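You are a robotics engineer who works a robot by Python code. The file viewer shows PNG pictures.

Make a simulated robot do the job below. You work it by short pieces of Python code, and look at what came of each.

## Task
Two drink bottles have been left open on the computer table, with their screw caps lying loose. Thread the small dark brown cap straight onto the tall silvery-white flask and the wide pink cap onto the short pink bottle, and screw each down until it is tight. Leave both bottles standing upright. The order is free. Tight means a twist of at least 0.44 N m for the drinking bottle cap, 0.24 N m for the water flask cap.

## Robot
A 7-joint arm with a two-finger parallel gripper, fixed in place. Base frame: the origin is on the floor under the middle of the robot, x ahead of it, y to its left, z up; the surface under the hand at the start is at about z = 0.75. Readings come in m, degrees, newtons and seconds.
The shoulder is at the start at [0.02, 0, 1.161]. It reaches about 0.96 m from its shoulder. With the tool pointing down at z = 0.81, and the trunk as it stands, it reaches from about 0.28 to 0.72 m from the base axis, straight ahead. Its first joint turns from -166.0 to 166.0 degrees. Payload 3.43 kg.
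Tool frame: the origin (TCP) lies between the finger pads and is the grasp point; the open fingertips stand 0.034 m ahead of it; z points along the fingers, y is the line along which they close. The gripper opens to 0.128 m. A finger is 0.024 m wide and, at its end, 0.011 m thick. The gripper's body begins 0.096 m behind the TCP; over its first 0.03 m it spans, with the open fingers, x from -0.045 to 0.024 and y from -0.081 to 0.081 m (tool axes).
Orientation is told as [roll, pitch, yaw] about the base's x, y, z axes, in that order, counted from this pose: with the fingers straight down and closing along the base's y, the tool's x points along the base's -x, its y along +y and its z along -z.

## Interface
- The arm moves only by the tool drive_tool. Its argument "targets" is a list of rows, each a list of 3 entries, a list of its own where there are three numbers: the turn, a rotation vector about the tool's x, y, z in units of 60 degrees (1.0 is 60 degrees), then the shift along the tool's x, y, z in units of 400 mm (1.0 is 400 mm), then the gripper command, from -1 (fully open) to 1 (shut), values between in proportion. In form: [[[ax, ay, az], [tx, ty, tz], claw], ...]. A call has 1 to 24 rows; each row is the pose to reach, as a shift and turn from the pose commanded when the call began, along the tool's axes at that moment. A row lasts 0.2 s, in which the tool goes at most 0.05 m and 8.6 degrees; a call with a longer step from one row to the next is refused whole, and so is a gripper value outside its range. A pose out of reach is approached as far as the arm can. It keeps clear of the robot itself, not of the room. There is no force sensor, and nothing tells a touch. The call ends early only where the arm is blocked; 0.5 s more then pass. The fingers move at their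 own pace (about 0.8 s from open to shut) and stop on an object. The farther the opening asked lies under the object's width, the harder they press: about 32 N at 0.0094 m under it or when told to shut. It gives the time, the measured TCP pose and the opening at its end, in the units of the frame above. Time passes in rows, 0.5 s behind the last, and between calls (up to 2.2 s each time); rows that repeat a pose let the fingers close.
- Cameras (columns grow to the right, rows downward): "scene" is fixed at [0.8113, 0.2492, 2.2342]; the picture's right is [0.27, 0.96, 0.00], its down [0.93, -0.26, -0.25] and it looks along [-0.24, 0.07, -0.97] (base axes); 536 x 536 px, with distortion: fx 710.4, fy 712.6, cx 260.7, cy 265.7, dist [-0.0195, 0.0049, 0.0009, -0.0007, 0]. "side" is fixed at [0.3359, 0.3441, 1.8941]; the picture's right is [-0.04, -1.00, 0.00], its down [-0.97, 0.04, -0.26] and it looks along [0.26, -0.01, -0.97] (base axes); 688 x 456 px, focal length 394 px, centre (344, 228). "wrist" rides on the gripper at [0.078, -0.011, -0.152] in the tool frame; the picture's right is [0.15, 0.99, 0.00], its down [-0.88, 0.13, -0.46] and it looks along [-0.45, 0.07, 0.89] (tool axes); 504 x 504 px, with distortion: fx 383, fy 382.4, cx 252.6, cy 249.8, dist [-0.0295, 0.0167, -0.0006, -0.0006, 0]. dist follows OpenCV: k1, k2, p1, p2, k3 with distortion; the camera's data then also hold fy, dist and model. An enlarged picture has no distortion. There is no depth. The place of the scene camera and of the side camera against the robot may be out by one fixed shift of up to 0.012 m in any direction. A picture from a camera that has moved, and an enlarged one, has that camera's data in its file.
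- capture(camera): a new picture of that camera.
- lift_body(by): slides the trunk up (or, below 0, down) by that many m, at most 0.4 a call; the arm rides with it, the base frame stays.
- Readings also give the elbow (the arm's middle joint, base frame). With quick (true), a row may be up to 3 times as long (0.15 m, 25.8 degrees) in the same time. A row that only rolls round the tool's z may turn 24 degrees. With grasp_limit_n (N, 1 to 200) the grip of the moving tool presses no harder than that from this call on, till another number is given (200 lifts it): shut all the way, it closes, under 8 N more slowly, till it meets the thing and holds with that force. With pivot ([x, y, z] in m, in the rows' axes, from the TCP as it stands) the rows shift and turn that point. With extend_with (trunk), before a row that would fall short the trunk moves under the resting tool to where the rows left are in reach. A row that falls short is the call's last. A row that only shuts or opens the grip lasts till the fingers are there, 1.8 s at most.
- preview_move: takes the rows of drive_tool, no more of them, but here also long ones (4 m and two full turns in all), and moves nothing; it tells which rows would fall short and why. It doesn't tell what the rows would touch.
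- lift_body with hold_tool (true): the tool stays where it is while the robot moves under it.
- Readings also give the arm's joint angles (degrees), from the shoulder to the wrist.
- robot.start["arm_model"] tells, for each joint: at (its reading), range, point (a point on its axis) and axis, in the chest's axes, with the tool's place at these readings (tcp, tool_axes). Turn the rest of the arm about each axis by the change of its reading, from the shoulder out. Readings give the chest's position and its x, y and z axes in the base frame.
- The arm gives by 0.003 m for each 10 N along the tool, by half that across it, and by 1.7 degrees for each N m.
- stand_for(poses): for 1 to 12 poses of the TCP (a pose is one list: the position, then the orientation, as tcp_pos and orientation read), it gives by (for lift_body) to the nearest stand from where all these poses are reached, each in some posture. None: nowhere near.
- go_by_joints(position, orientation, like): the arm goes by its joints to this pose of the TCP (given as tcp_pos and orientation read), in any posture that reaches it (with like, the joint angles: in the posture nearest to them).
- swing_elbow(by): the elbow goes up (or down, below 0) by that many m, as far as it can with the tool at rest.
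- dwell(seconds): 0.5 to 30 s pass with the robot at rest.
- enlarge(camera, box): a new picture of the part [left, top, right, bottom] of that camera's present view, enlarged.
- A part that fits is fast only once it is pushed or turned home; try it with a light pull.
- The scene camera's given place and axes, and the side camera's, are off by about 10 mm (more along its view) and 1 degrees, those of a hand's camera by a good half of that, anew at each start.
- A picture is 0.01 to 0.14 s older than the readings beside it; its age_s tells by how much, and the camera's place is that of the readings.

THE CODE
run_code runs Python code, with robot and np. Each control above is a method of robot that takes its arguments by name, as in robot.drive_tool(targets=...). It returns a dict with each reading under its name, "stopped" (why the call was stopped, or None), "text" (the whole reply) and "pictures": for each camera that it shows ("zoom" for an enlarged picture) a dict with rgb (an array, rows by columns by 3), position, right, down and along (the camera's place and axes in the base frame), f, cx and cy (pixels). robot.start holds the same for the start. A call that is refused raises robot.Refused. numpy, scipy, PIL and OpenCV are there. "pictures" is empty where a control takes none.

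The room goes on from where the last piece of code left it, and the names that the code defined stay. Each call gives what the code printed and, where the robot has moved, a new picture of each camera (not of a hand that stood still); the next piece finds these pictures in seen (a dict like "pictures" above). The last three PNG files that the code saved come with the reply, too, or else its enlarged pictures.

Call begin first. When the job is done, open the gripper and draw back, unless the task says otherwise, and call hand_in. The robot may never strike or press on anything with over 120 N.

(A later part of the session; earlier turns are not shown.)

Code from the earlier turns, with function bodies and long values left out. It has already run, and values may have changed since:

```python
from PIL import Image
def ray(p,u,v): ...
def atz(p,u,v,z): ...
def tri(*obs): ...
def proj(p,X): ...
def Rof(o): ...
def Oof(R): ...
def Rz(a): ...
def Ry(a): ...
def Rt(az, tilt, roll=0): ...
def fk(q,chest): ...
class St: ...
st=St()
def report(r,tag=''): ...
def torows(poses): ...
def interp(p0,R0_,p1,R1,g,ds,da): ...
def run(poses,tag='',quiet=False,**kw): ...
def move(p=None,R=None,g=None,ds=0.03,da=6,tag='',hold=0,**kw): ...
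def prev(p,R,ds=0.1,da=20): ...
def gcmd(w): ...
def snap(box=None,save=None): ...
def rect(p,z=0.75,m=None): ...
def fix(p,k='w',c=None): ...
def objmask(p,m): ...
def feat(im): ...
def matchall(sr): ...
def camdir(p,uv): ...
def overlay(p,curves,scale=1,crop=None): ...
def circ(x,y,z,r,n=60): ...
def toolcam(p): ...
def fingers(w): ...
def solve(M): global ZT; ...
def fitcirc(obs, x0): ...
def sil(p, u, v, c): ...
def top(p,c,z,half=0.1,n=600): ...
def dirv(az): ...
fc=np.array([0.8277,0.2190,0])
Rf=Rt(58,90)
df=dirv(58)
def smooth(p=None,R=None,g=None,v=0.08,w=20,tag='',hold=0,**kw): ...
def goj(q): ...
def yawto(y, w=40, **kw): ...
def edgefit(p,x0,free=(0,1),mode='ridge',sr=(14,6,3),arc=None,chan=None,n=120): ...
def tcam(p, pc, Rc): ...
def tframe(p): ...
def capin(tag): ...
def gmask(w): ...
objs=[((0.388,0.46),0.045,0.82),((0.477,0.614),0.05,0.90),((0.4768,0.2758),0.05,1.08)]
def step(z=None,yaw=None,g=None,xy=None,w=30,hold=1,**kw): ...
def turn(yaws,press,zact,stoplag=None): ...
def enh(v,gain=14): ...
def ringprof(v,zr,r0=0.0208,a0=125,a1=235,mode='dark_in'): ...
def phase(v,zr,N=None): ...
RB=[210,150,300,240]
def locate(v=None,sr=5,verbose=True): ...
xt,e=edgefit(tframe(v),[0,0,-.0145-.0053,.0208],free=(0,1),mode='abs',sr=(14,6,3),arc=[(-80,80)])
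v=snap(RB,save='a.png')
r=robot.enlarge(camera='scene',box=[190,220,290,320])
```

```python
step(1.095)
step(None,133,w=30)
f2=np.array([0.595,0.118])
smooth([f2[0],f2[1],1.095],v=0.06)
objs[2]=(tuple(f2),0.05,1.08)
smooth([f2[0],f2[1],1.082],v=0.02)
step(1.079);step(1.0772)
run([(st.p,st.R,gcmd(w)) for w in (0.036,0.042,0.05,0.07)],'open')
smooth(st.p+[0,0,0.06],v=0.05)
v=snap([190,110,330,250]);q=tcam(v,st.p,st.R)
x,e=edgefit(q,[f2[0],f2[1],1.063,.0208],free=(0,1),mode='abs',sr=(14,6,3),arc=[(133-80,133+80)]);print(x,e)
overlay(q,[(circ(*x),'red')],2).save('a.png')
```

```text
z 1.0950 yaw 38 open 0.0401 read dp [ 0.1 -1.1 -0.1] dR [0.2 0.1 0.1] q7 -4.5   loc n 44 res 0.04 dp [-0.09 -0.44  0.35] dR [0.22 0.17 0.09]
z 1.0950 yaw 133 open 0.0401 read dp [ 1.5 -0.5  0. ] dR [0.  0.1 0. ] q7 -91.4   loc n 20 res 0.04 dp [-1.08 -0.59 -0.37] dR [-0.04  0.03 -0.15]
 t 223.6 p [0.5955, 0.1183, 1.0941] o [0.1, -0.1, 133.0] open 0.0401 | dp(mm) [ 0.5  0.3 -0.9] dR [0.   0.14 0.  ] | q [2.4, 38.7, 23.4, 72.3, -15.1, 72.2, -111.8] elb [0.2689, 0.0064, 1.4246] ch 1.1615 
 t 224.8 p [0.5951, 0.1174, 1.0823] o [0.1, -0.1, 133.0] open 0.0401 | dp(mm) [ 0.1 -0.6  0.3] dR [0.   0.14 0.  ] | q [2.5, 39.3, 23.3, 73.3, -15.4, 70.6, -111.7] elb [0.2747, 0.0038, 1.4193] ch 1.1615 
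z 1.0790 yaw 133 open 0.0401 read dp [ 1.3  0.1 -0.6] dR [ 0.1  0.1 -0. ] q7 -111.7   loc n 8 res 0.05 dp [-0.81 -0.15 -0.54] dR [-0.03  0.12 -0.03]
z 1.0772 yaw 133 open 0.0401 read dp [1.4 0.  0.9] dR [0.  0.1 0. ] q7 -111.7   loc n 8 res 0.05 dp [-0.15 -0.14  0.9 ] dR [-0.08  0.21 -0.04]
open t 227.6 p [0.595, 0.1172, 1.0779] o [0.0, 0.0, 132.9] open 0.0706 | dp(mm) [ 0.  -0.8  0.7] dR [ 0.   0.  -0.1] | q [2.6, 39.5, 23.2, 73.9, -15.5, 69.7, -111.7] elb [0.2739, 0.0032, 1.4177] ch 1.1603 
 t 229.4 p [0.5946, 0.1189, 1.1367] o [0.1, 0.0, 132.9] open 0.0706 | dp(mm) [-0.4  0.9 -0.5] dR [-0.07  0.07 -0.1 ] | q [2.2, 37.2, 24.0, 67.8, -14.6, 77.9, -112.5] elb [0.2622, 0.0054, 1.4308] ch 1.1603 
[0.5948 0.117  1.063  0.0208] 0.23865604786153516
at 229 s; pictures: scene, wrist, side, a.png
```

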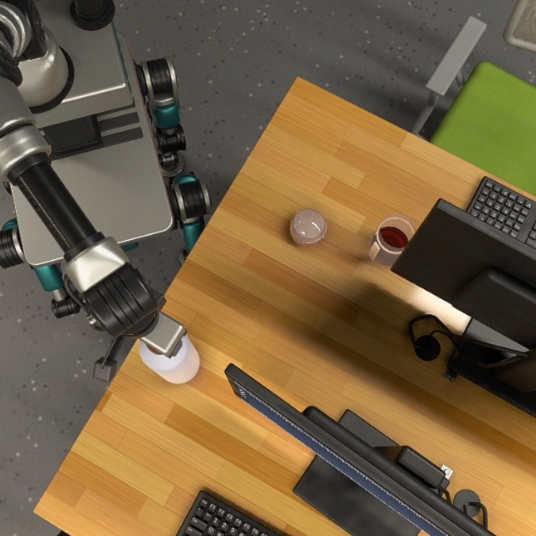

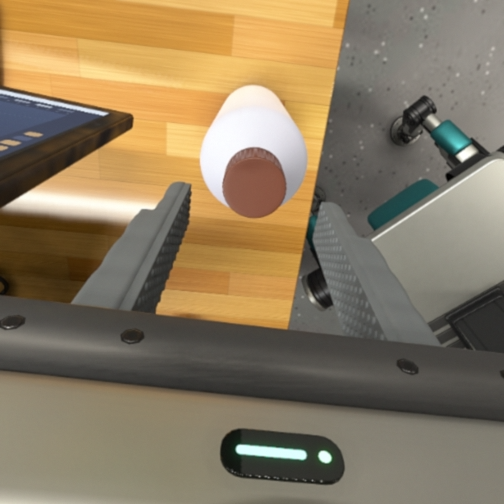

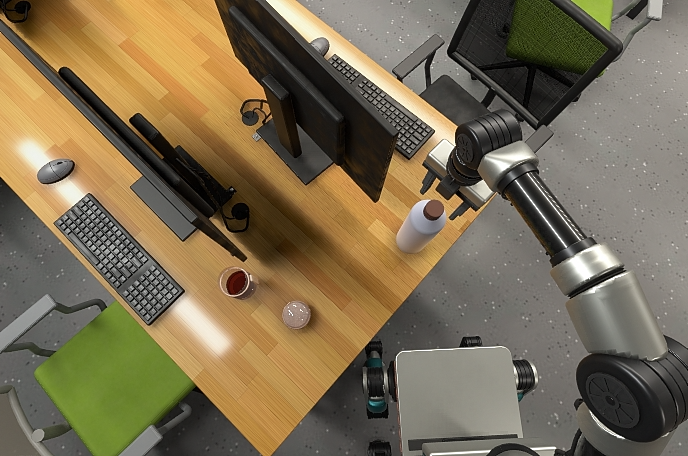

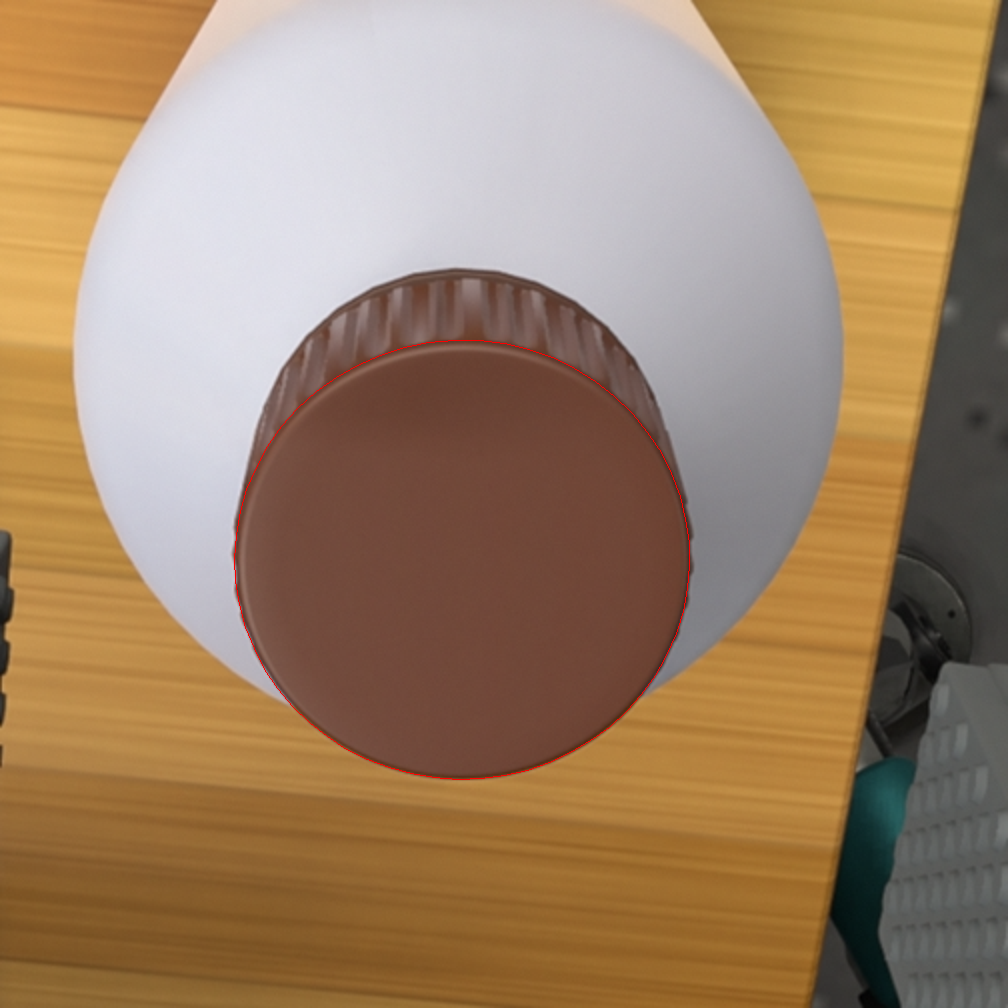

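```python
f2=np.array([x[0],x[1],0])
smooth([0.59,0.07,1.15],Rt(58,10),w=25)
smooth([0.61,0.06,1.14],Rt(58,50),w=20)
smooth([0.60,0.07,1.13],Rt(58,90),w=20)
pf2=f2-0.008*df+[0,0,1.051]
smooth(pf2+[0,0,0.06],v=0.05)
v=snap([150,0,400,250]);q=tcam(v,st.p,st.R)
overlay(q,[(circ(f2[0],f2[1],z,.0208),'red') for z in (1.063,1.0345)],2).save('a.png')
```

```text
t 233.2 p [0.5893, 0.0712, 1.1507] o [-0.3, -9.8, 58.1] open 0.0706 | dp(mm) [-0.7  1.2  0.7] dR [-0.33 -0.14  0.05] | q [4.6, 28.5, 12.0, 78.2, 2.1, 67.5, -53.2] elb [0.2223, -0.0095, 1.4614] ch 1.1603 
 t 235.8 p [0.6097, 0.0599, 1.1399] o [-0.1, -50.0, 58.2] open 0.0706 | dp(mm) [-0.3 -0.1 -0.1] dR [-0.03 -0.05  0.12] | q [35.8, 28.9, 31.2, 98.6, 46.6, 45.1, -99.2] elb [0.1922, -0.1027, 1.4612] ch 1.1603 
 t 238.2 p [0.5997, 0.0702, 1.1302] o [-32.9, -89.8, 91.0] open 0.0706 | dp(mm) [-0.3  0.2  0.2] dR [-0.2 -0.   0.1] | q [55.2, 53.0, 49.0, 109.1, 81.1, 52.1, -151.1] elb [0.2134, -0.2343, 1.3566] ch 1.162 
 t 239.7 p [0.5913, 0.1105, 1.1126] o [-22.7, -89.9, 80.7] open 0.0706 | dp(mm) [0.8 0.3 1.6] dR [-0.1   0.02 -0.  ] | q [52.9, 55.4, 50.6, 113.0, 87.0, 48.6, -159.4] elb [0.2289, -0.2311, 1.3485] ch 1.162
at 240 s; pictures: scene, wrist, side, a.png
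```

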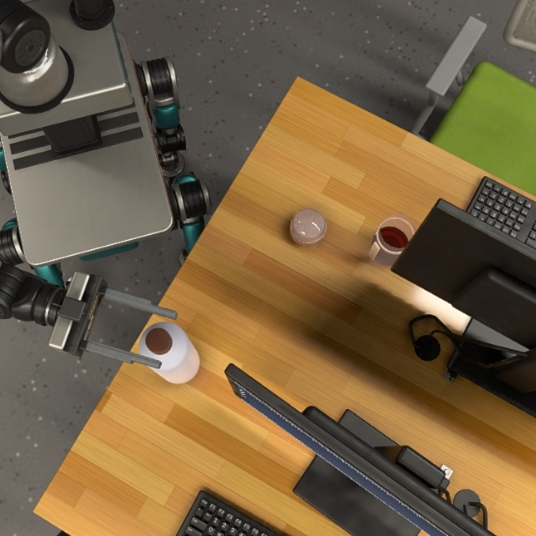

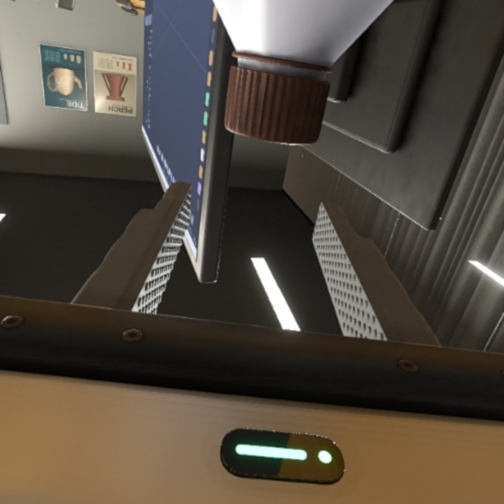

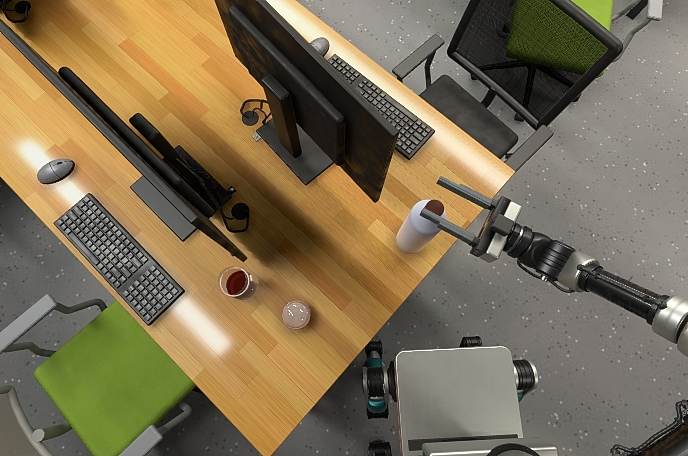

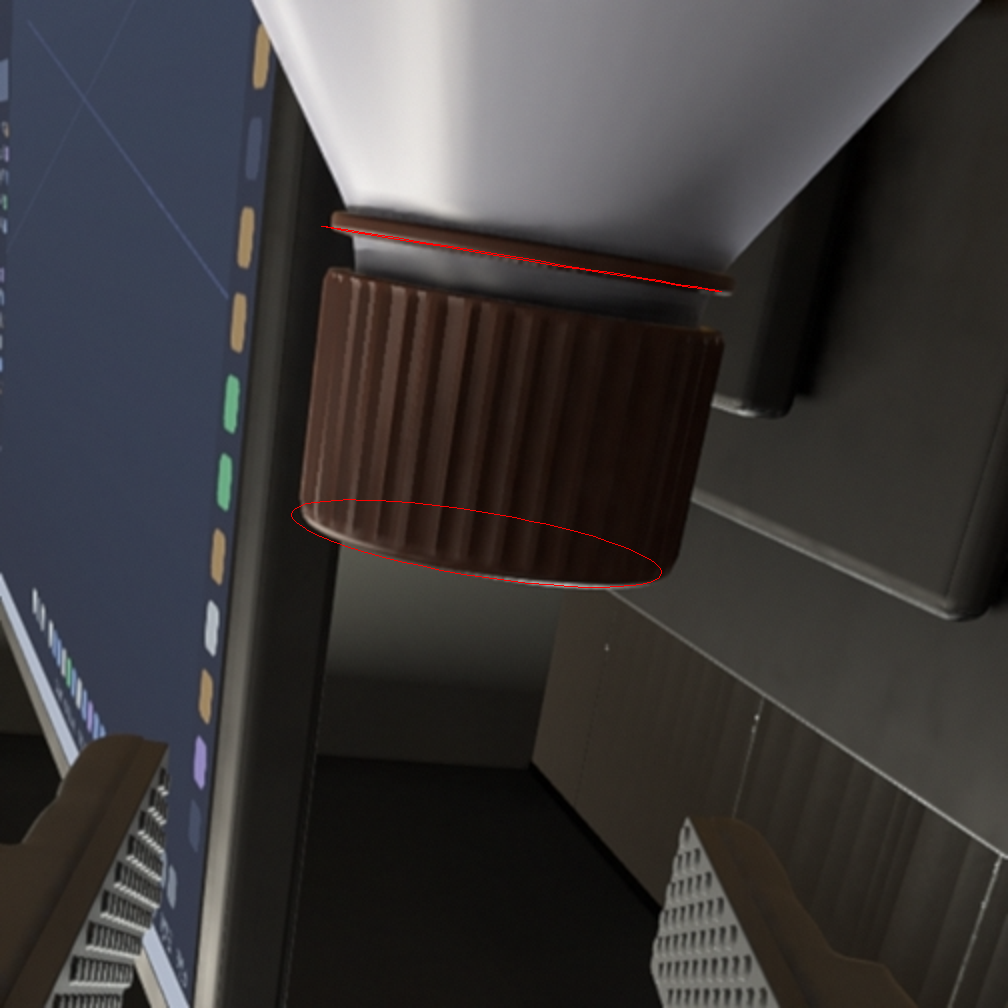

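```python
r=robot.swing_elbow(by=-0.17);report(r)
pf2=f2-0.008*df+[0,0,1.0512]+0.0008*Rf[:,1]
smooth(pf2,v=0.04,hold=1)
v=snap([170,120,370,320]);q=tcam(v,st.p,st.R)
overlay(q,[(circ(pf2[0]+0.008*df[0],pf2[1]+0.008*df[1],z,.0208),'red') for z in (1.063,1.0345)],2).save('a.png')
```

```text
t 241.5 p [0.5909, 0.1106, 1.1128] o [-34.3, -89.8, 92.3] open 0.0706 | dp(mm) [0.4 0.4 1.8] dR [-0.2  -0.01 -0.  ] | q [67.7, 84.6, 79.7, 113.2, 41.4, 17.4, -131.9] elb [0.1886, -0.3198, 1.1865] ch 1.1543 
 t 243.4 p [0.59, 0.1118, 1.0531] o [-43.9, -89.9, 101.9] open 0.0706 | dp(mm) [0.2 1.1 1.9] dR [-0.1  -0.02  0.  ] | q [67.1, 91.6, 75.5, 111.3, 37.4, 18.1, -135.9] elb [0.1929, -0.3182, 1.1365] ch 1.1543
at 243 s; pictures: scene, wrist, side, a.png
```

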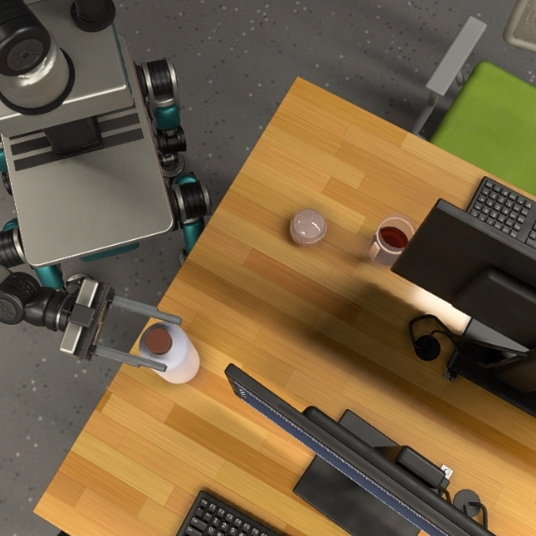

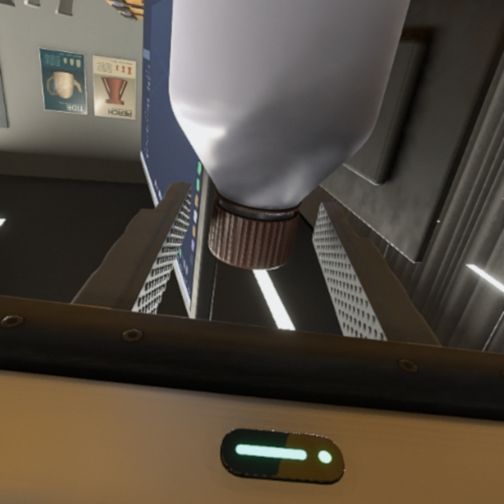

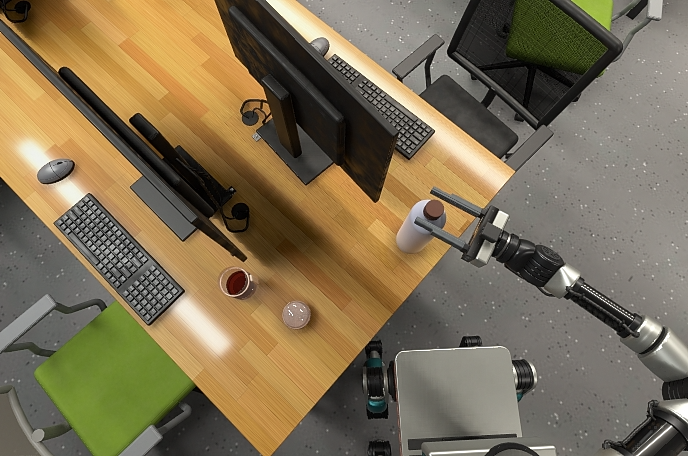

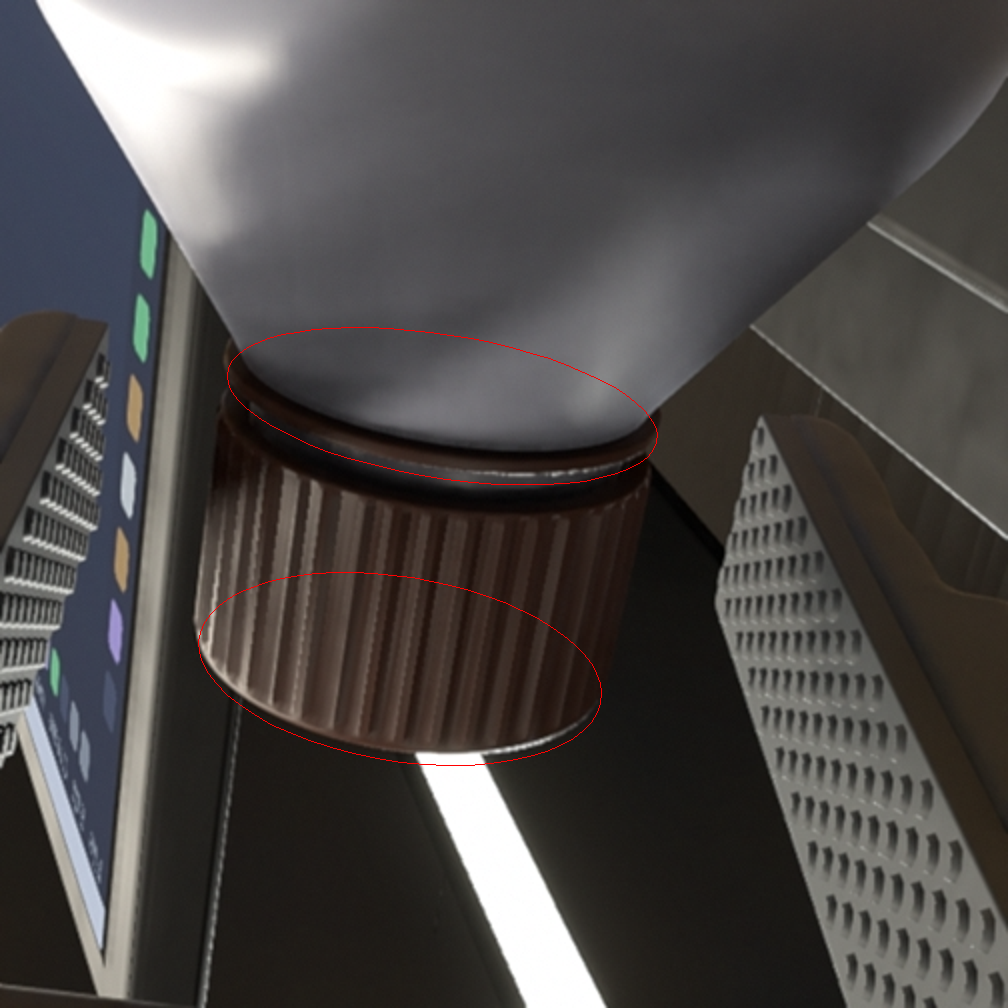

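```python
move(g=gcmd(0.048));r=move(g=1.0,tag='shut',hold=1)
zpick=r['tcp_pos'][2]
smooth(pf2+[0,0,0.045],v=0.03)
home=fc-0.008*df+[0,0,1.0512]
smooth(home-0.15*df+[0,0,0.045],v=0.06)
smooth(home+[0,0,0.02],v=0.05)
```

```text
t 244.0 p [0.59, 0.1117, 1.0529] o [-40.7, -89.9, 98.6] open 0.0481 | dp(mm) [0.2 1.  1.7] dR [-0.1  -0.02 -0.1 ] | q [67.1, 91.6, 75.4, 111.3, 37.4, 18.1, -135.9] elb [0.1929, -0.3182, 1.1365] ch 1.1543 
shut t 244.8 p [0.5904, 0.1115, 1.0529] o [-5.2, -89.8, 63.1] open 0.0399 | dp(mm) [0.6 0.8 1.7] dR [-0.18  0.09 -0.1 ] | q [67.1, 91.6, 75.4, 111.3, 37.4, 18.1, -135.8] elb [0.1929, -0.3182, 1.1365] ch 1.1543 
 t 246.8 p [0.5895, 0.1113, 1.0964] o [5.5, -89.8, 52.6] open 0.0399 | dp(mm) [-0.3  0.6  0.2] dR [-0.16  0.12  0.1 ] | q [67.8, 86.8, 79.0, 113.1, 39.0, 17.0, -131.7] elb [0.1868, -0.3203, 1.1682] ch 1.1543 
 t 250.0 p [0.7438, 0.0848, 1.094] o [5.6, -89.7, 52.6] open 0.0399 | dp(mm) [-0.2 -0.2 -2.2] dR [-0.24  0.18  0.2 ] | q [46.9, 83.4, 70.8, 74.9, 35.4, 36.3, -118.5] elb [0.2883, -0.2373, 1.1896] ch 1.1606 
 t 253.6 p [0.8222, 0.2125, 1.0701] o [5.7, -89.8, 52.3] open 0.0399 | dp(mm) [-1.3  0.3 -1.1] dR [-0.16  0.12 -0.  ] | q [23.0, 89.3, 69.8, 49.3, 34.5, 36.3, -115.0] elb [0.3662, -0.1092, 1.1505] ch 1.1606
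at 254 s; pictures: scene, wrist, side
```

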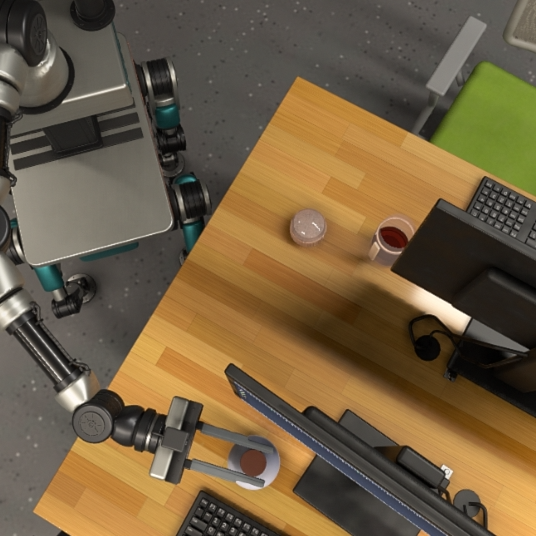

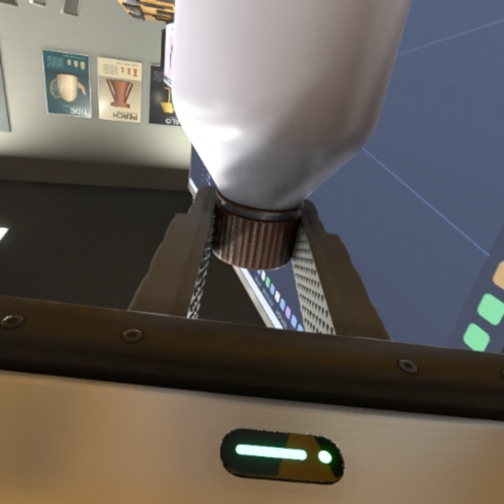

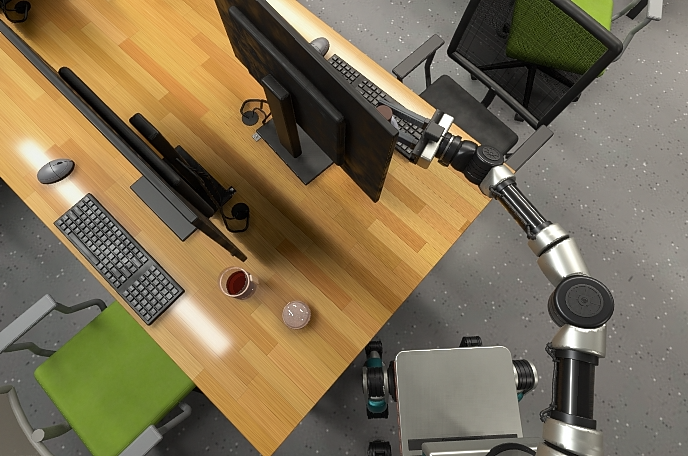

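```python
smooth(home+[0,0,0.005],v=0.02)
move(home+[0,0,0.0003],ds=0.002,hold=2)
run([(st.p,st.R,gcmd(w)) for w in (0.036,0.042,0.05,0.07)],'open')
smooth(st.p-0.06*df+[0,0,0.003],v=0.04)
smooth(st.p-0.10*df+[0,0,0.03],v=0.08)
v=snap([150,40,390,280],save='a.png')
```

```text
t 254.7 p [0.8235, 0.2123, 1.057] o [-6.0, -89.8, 64.0] open 0.0399 | dp(mm) [0.  0.1 0.8] dR [-0.18  0.09 -0.  ] | q [22.4, 90.7, 69.8, 47.9, 34.3, 37.0, -115.8] elb [0.3666, -0.103, 1.1428] ch 1.1606 
 t 255.8 p [0.824, 0.2118, 1.053] o [15.4, -89.7, 42.5] open 0.0399 | dp(mm) [ 0.5 -0.4  1.5] dR [-0.2   0.22 -0.1 ] | q [22.3, 91.1, 69.8, 47.6, 34.3, 37.1, -116.0] elb [0.3657, -0.1025, 1.1391] ch 1.1607 
open t 257.2 p [0.8232, 0.2125, 1.0519] o [117.1, -89.8, -59.2] open 0.0705 | dp(mm) [-0.3  0.3  0.4] dR [ 0.17  0.1  -0.1 ] | q [22.4, 91.4, 70.1, 47.7, 34.4, 37.2, -116.4] elb [0.3648, -0.104, 1.1371] ch 1.159 
 t 259.2 p [0.7911, 0.161, 1.0544] o [117.8, -89.9, -59.8] open 0.0705 | dp(mm) [-0.6 -0.3 -0.1] dR [ 0.09  0.05 -0.  ] | q [33.1, 90.0, 71.0, 60.7, 34.3, 35.4, -119.4] elb [0.3397, -0.1675, 1.1473] ch 1.159 
 t 261.1 p [0.7385, 0.0778, 1.0854] o [113.2, -89.8, -55.2] open 0.0705 | dp(mm) [-0.2  1.3  0.9] dR [ 0.16  0.11 -0.  ] | q [48.3, 84.9, 71.4, 75.5, 33.8, 36.5, -118.7] elb [0.2837, -0.246, 1.1788] ch 1.159
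at 261 s; pictures: scene, wrist, side, a.png
```

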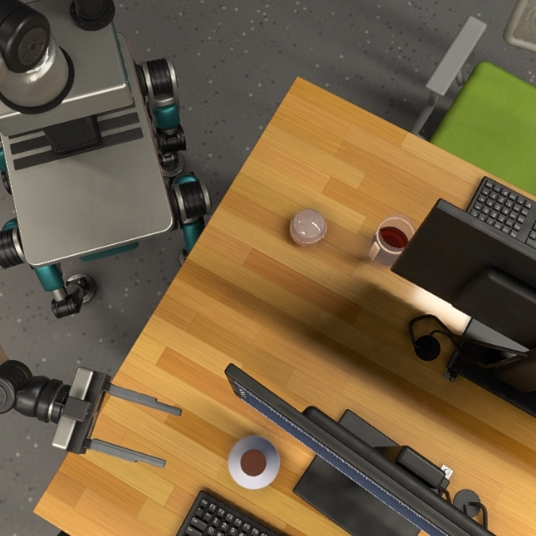

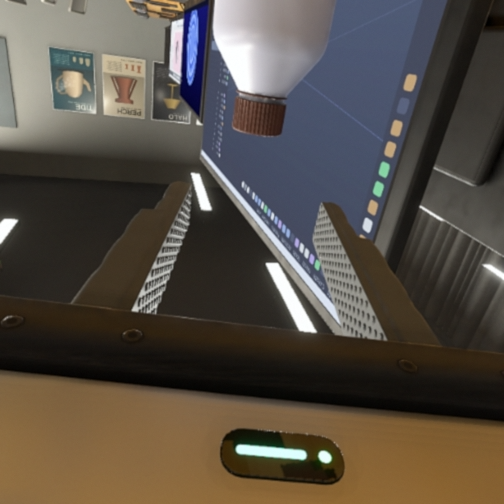

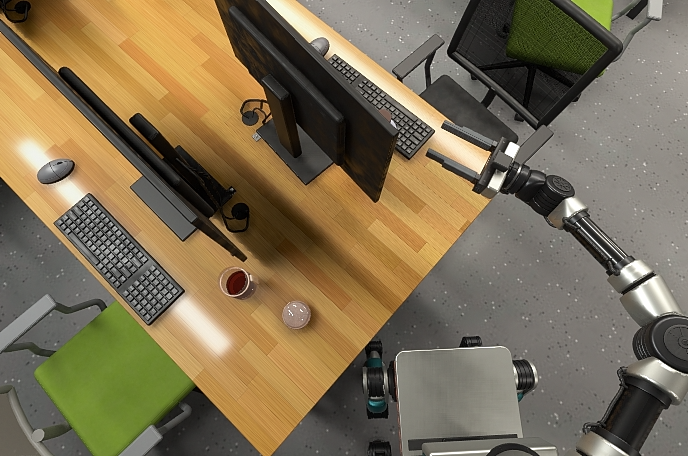

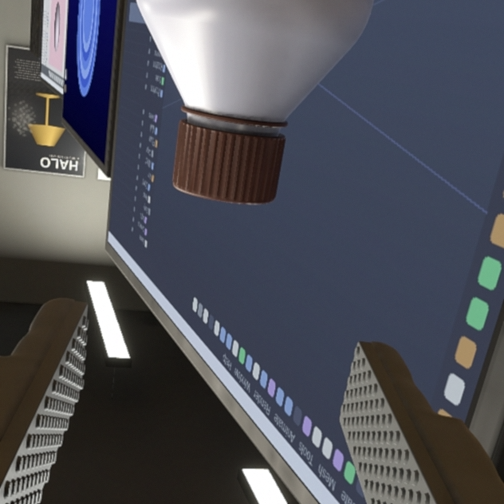

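```python
smooth([0.62,0.03,1.12],Rt(50,45),v=0.1,w=22)
smooth([0.48,0.15,1.10],Rt(25,5),v=0.12,w=22)
smooth([0.36,0.45,1.02],Rt(20,15),v=0.12,w=22,g=gcmd(0.112))
Rp=Rt(13,45);dp_=dirv(13);cb3=np.array([0.4770,0.6137,0])
pp=cb3-0.005*dp_-0.004*Rp[:,1]+[0,0,0.815]
pre=pp-0.10*Rp[:,2]
print(pp,pre);prev(pre,Rp)
smooth(pre,Rp,v=0.08,w=20)
prev(pp,Rp,ds=0.03)
v=snap([130,40,390,300]);q=fix(v)
overlay(q,[(circ(*cb3[:2],z,r),c) for z,r,c in((.752,.039,'lime'),(.857,.039,'cyan'),(.887,.036,'red'))],2).save('a.png')
```

```text
t 263.6 p [0.62, 0.0311, 1.1212] o [-0.2, -45.2, 50.0] open 0.0705 | dp(mm) [0.  1.1 1.2] dR [ 0.06 -0.24 -0.14] | q [46.1, 32.9, 45.5, 99.3, 27.7, 34.7, -80.5] elb [0.1908, -0.1396, 1.4494] ch 1.1598 
 t 266.3 p [0.4801, 0.1489, 1.1004] o [0.0, -5.2, 24.8] open 0.0705 | dp(mm) [ 0.1 -1.1  0.4] dR [ 0.08 -0.18 -0.2 ] | q [0.0, 18.0, 21.2, 102.9, -7.3, 55.3, -1.1] elb [0.1629, 0.0096, 1.4921] ch 1.1598 
 t 269.4 p [0.3585, 0.4495, 1.0218] o [0.0, -15.0, 20.2] open 0.112 | dp(mm) [-1.5 -0.5  1.8] dR [ 0.  -0.   0.2] | q [-44.0, 31.5, 17.2, 97.9, -27.0, 42.9, 56.2] elb [0.1698, 0.1604, 1.4501] ch 1.1598 
[0.473  0.6087 0.815 ] [0.4041 0.5928 0.8857]
every row is in reach
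 t 272.6 p [0.4032, 0.5939, 0.8854] o [0.2, -45.0, 12.8] open 0.112 | dp(mm) [-0.9  1.1 -0.3] dR [ 0.14  0.03 -0.06] | q [-78.6, 62.3, -15.2, 77.4, -58.1, 29.8, 110.2] elb [0.0973, 0.3248, 1.2975] ch 1.1593 
every row is in reach
at 273 s; pictures: scene, wrist, side, a.png
```

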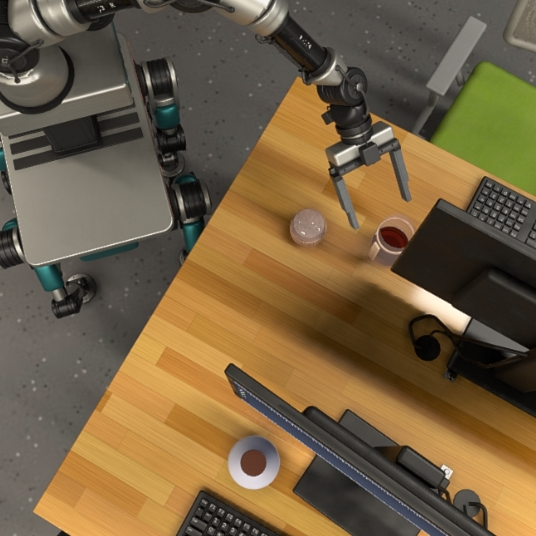

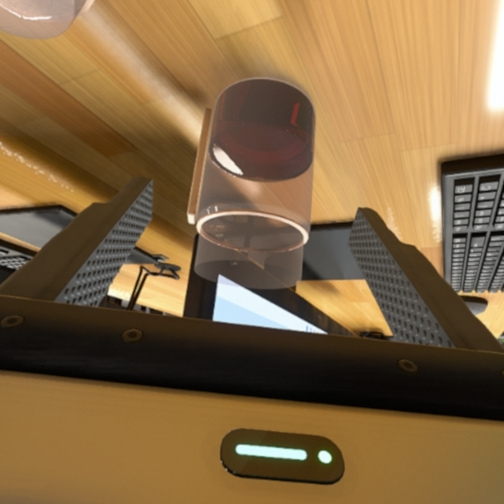

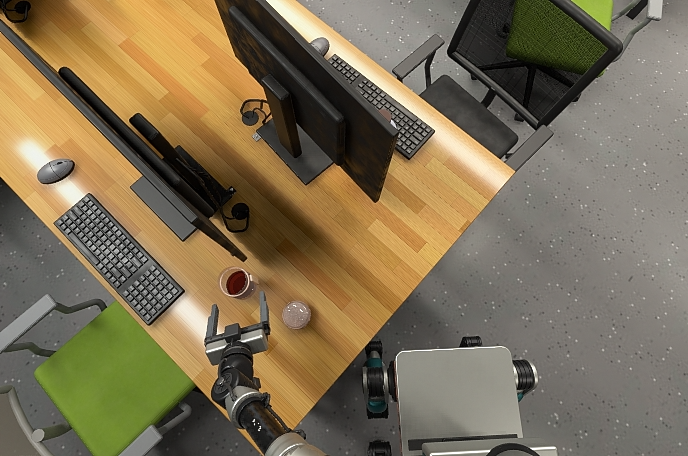

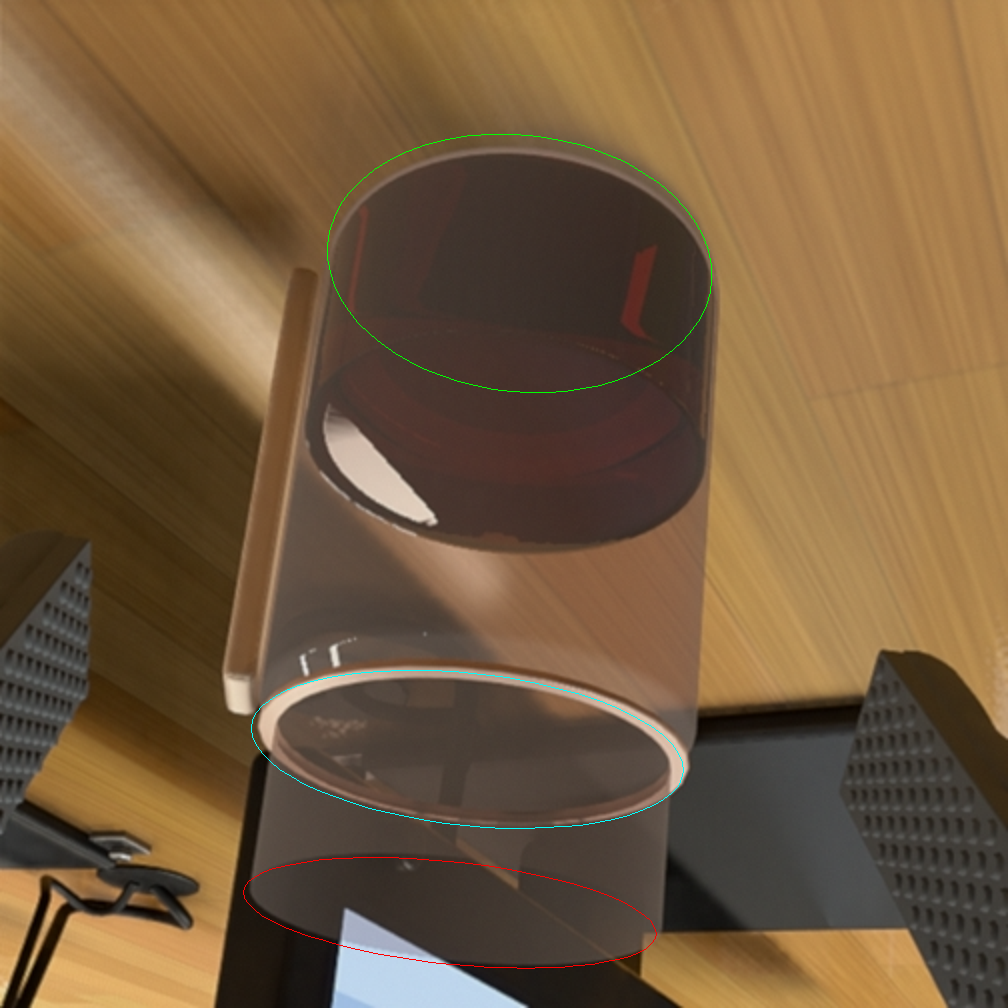

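```python
pp=cb3-0.005*dp_-0.0025*Rp[:,1]+[0,0,0.815]
smooth(pp,v=0.04,hold=1)
v=snap([100,40,420,360],save='a.png')
run([(st.p,st.R,gcmd(w)) for w in (0.10,0.094,0.089,0.084,0.079)],'close')
r=move(g=1.0,tag='shut',hold=1)
v=snap([100,40,420,360],save='b.png')
```

```text
t 275.6 p [0.4737, 0.611, 0.815] o [0.1, -45.0, 12.9] open 0.112 | dp(mm) [1.  0.9 0. ] dR [ 0.07  0.02 -0.03] | q [-69.7, 77.1, -12.0, 57.5, -55.5, 30.5, 102.2] elb [0.1496, 0.3311, 1.2068] ch 1.1593 
close t 277.8 p [0.4737, 0.6109, 0.815] o [0.1, -45.0, 12.9] open 0.0855 | dp(mm) [1.  0.8 0. ] dR [ 0.07  0.02 -0.03] | q [-69.7, 77.1, -12.0, 57.5, -55.5, 30.4, 102.3] elb [0.1496, 0.3311, 1.2068] ch 1.1593 
shut t 278.5 p [0.4738, 0.6113, 0.815] o [0.1, -45.0, 12.8] open 0.0854 | dp(mm) [1.1 1.2 0. ] dR [ 0.07  0.02 -0.13] | q [-69.7, 77.1, -11.9, 57.3, -55.5, 30.6, 102.1] elb [0.151, 0.3329, 1.2061] ch 1.1593
at 279 s; pictures: scene, wrist, side, a.png, b.png
```

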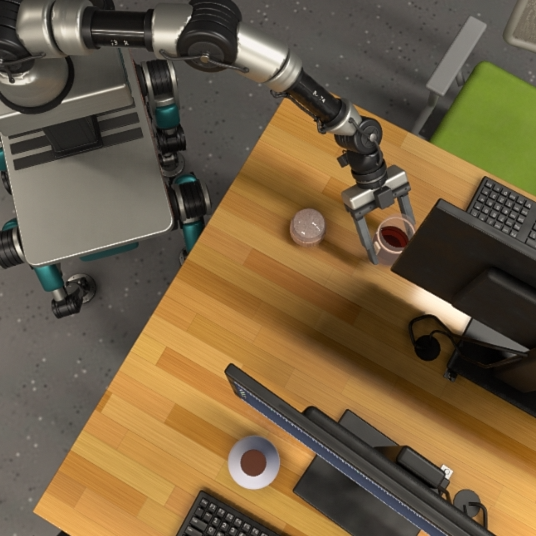

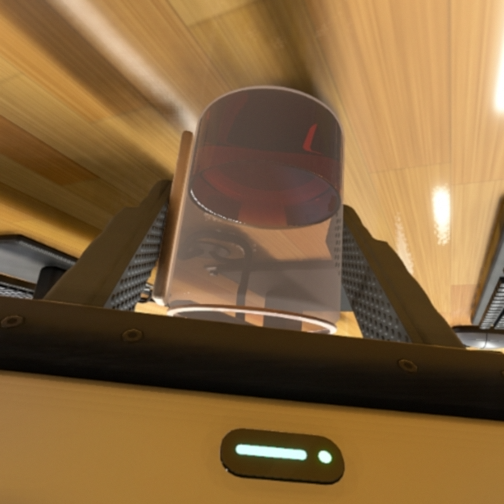

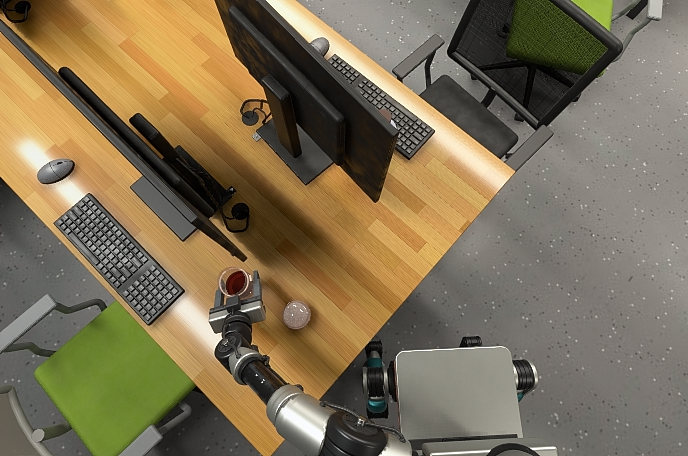

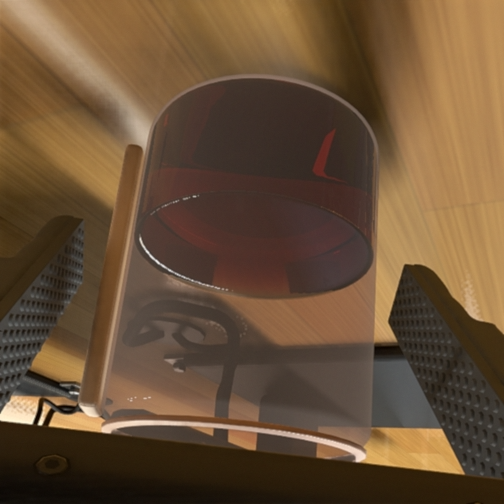

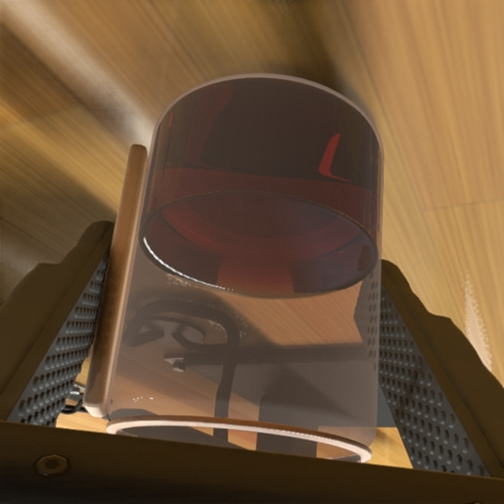

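```python
poff=pp-cb3
smooth(pp+[0,0,0.010],v=0.015)
smooth(pp+[0,0,0.025]-0.06*dp_,v=0.04)
smooth(pp+[0,0,0.085]-0.07*dp_,v=0.04)
v=snap([100,40,420,360],save='a.png')
pw=np.array([0.470,0.285,0])
prev(pw+poff+[0,0,0.085],Rp)
```

```text
t 279.9 p [0.4726, 0.6116, 0.8248] o [0.1, -45.1, 12.9] open 0.0854 | dp(mm) [-0.1  1.5 -0.2] dR [ 0.09 -0.08 -0.03] | q [-69.7, 75.7, -11.8, 58.5, -55.3, 30.7, 101.5] elb [0.1498, 0.335, 1.2137] ch 1.1593 
 t 281.9 p [0.4152, 0.596, 0.84] o [0.1, -45.1, 12.9] open 0.0854 | dp(mm) [ 1.  -0.6  0. ] dR [ 0.09 -0.08 -0.03] | q [-77.4, 68.5, -15.3, 72.6, -59.2, 28.7, 112.3] elb [0.1055, 0.3355, 1.2575] ch 1.157 
 t 284.0 p [0.4038, 0.5948, 0.9009] o [0.1, -45.1, 12.9] open 0.0854 | dp(mm) [-0.7  0.4  0.9] dR [ 0.09 -0.08 -0.03] | q [-78.0, 60.4, -14.1, 77.7, -57.6, 31.1, 108.3] elb [0.095, 0.3256, 1.3053] ch 1.157 
every row is in reach
at 284 s; pictures: scene, wrist, side, a.png
```

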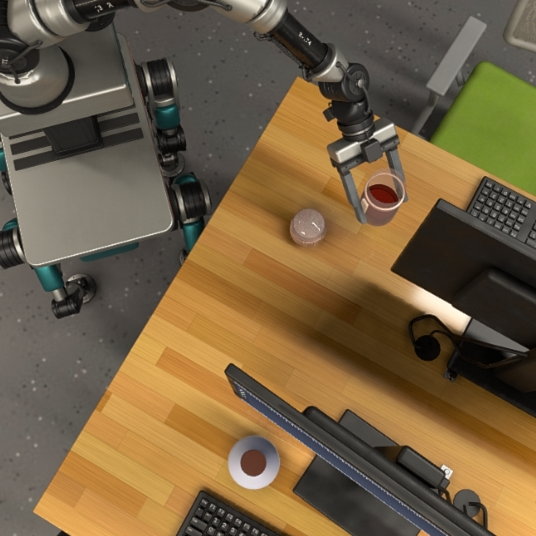

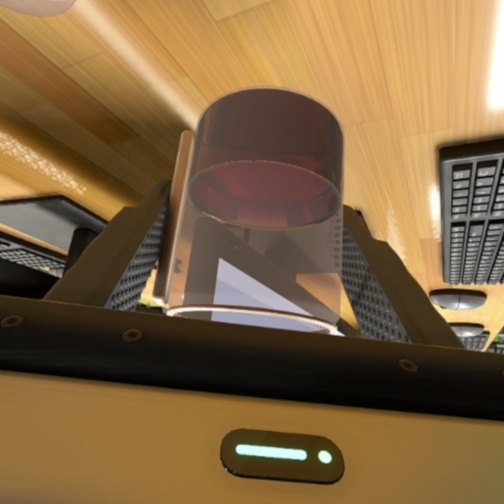

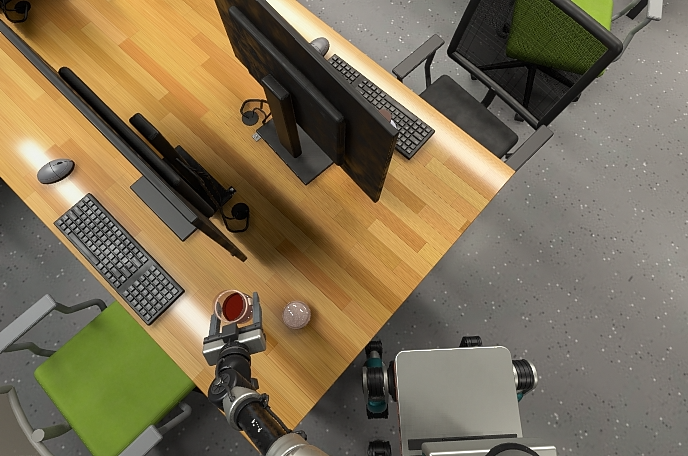

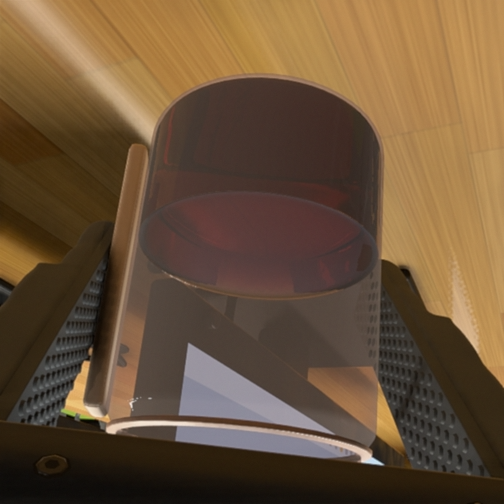

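```python
smooth(np.array([0.445,0.44,0])+poff+[0,0,0.085],v=0.06)
smooth(pw+poff+[0,0,0.08],v=0.06)
smooth(pw+poff+[0,0,0.006],v=0.035)
move(pw+poff+[0,0,-0.0008],ds=0.002,hold=2)
```

```text
t 287.3 p [0.4389, 0.4377, 0.8976] o [0.2, -45.1, 12.9] open 0.0854 | dp(mm) [-1.8  1.3 -2.4] dR [ 0.16 -0.07  0.04] | q [-100.0, 66.2, -55.3, 108.1, -67.0, -8.8, 135.4] elb [-0.0102, 0.3379, 1.2834] ch 1.1588 
 t 290.6 p [0.4657, 0.2817, 0.8933] o [0.1, -45.1, 12.9] open 0.0854 | dp(mm) [ 0.   0.3 -1.7] dR [ 0.09 -0.08 -0.03] | q [-101.3, 82.9, -71.0, 128.4, -40.6, -41.9, 114.6] elb [-0.0127, 0.3584, 1.1885] ch 1.158 
 t 293.4 p [0.4647, 0.2817, 0.8215] o [0.2, -45.1, 12.9] open 0.0854 | dp(mm) [-1.   0.3  0.5] dR [ 0.16 -0.07  0.04] | q [-100.8, 92.5, -64.7, 124.4, -30.0, -42.0, 114.8] elb [-0.0154, 0.3589, 1.1224] ch 1.1537 
 t 294.6 p [0.4652, 0.2806, 0.8145] o [0.1, -45.1, 12.9] open 0.0854 | dp(mm) [-0.5 -0.8  0.3] dR [ 0.09 -0.08 -0.03] | q [-100.6, 93.2, -64.1, 123.8, -29.0, -41.7, 114.5] elb [-0.0119, 0.3587, 1.1156] ch 1.1538
at 295 s; pictures: scene, wrist, side
```

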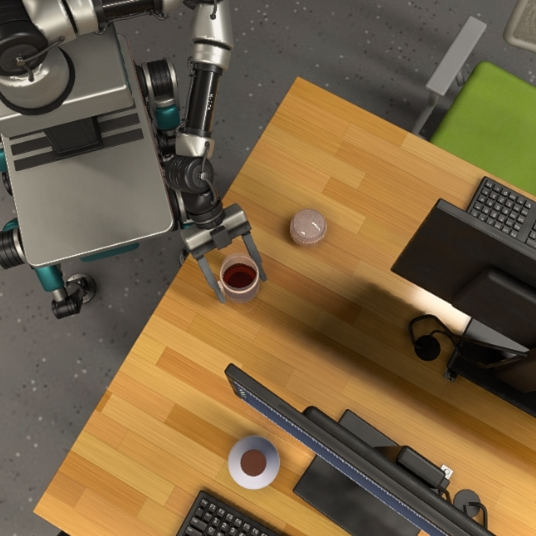

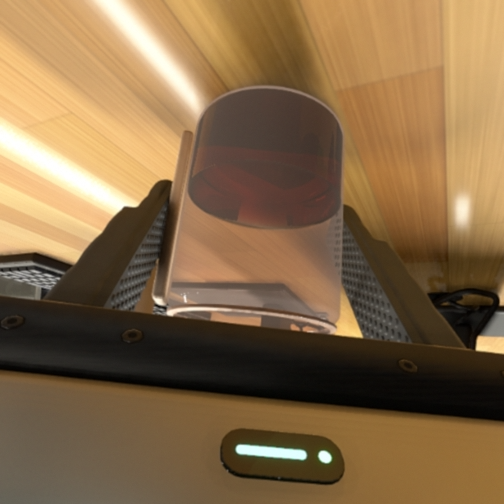

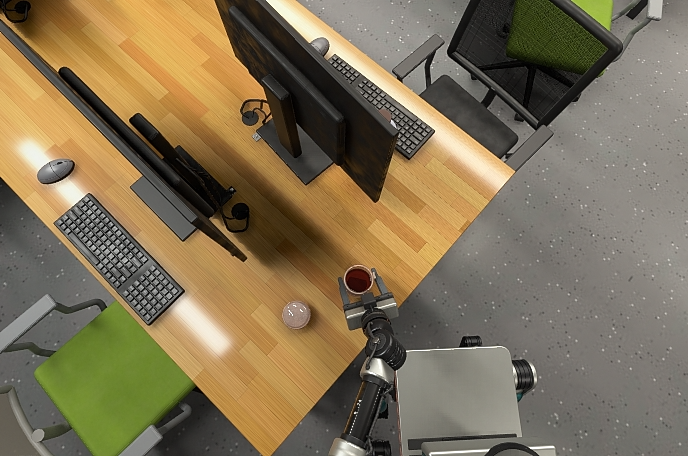

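```python
move(pw+poff+[0,0,-0.0014],ds=0.002,hold=1)
run([(st.p,st.R,gcmd(w)) for w in (0.081,0.087,0.095,0.112)],'open')
smooth(st.p-0.04*Rp[:,2],v=0.04)
smooth(st.p+[0.02,0,0.13],v=0.07)
r=robot.swing_elbow(by=0.25);report(r)
```

```text
t 295.1 p [0.4649, 0.2808, 0.8145] o [0.1, -45.1, 12.8] open 0.0854 | dp(mm) [-0.8 -0.6  0.9] dR [ 0.09 -0.08 -0.13] | q [-100.6, 93.1, -64.0, 123.7, -29.0, -41.6, 114.5] elb [-0.0128, 0.3592, 1.1205] ch 1.1538 
open t 296.5 p [0.464, 0.2825, 0.814] o [0.3, -44.9, 12.8] open 0.1119 | dp(mm) [-1.7  1.1  0.4] dR [0.18 0.14 0.01] | q [-100.6, 93.1, -63.8, 123.6, -28.9, -41.5, 114.4] elb [-0.0128, 0.3592, 1.1205] ch 1.1537 
 t 298.1 p [0.4384, 0.2744, 0.8423] o [0.3, -44.9, 12.8] open 0.1119 | dp(mm) [ 0.3 -0.7  0.4] dR [0.18 0.14 0.01] | q [-104.7, 88.9, -65.2, 130.1, -30.7, -42.3, 113.6] elb [-0.0416, 0.354, 1.1451] ch 1.1532 
 t 300.6 p [0.4567, 0.2759, 0.971] o [0.3, -44.9, 12.8] open 0.1119 | dp(mm) [-1.4  0.8 -0.9] dR [0.18 0.14 0.01] | q [-104.2, 71.1, -79.4, 132.0, -54.9, -39.8, 116.1] elb [-0.028, 0.3408, 1.2667] ch 1.1561 
 t 303.2 p [0.4569, 0.2757, 0.9711] o [0.1, -45.0, 12.8] open 0.1119 | dp(mm) [-1.2  0.6 -0.8] dR [ 0.07  0.02 -0.13] | q [-71.2, 30.6, -33.1, 132.0, 24.3, -18.7, 9.0] elb [0.1079, 0.1899, 1.4508] ch 1.1544
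at 303 s; pictures: scene, wrist, side
```

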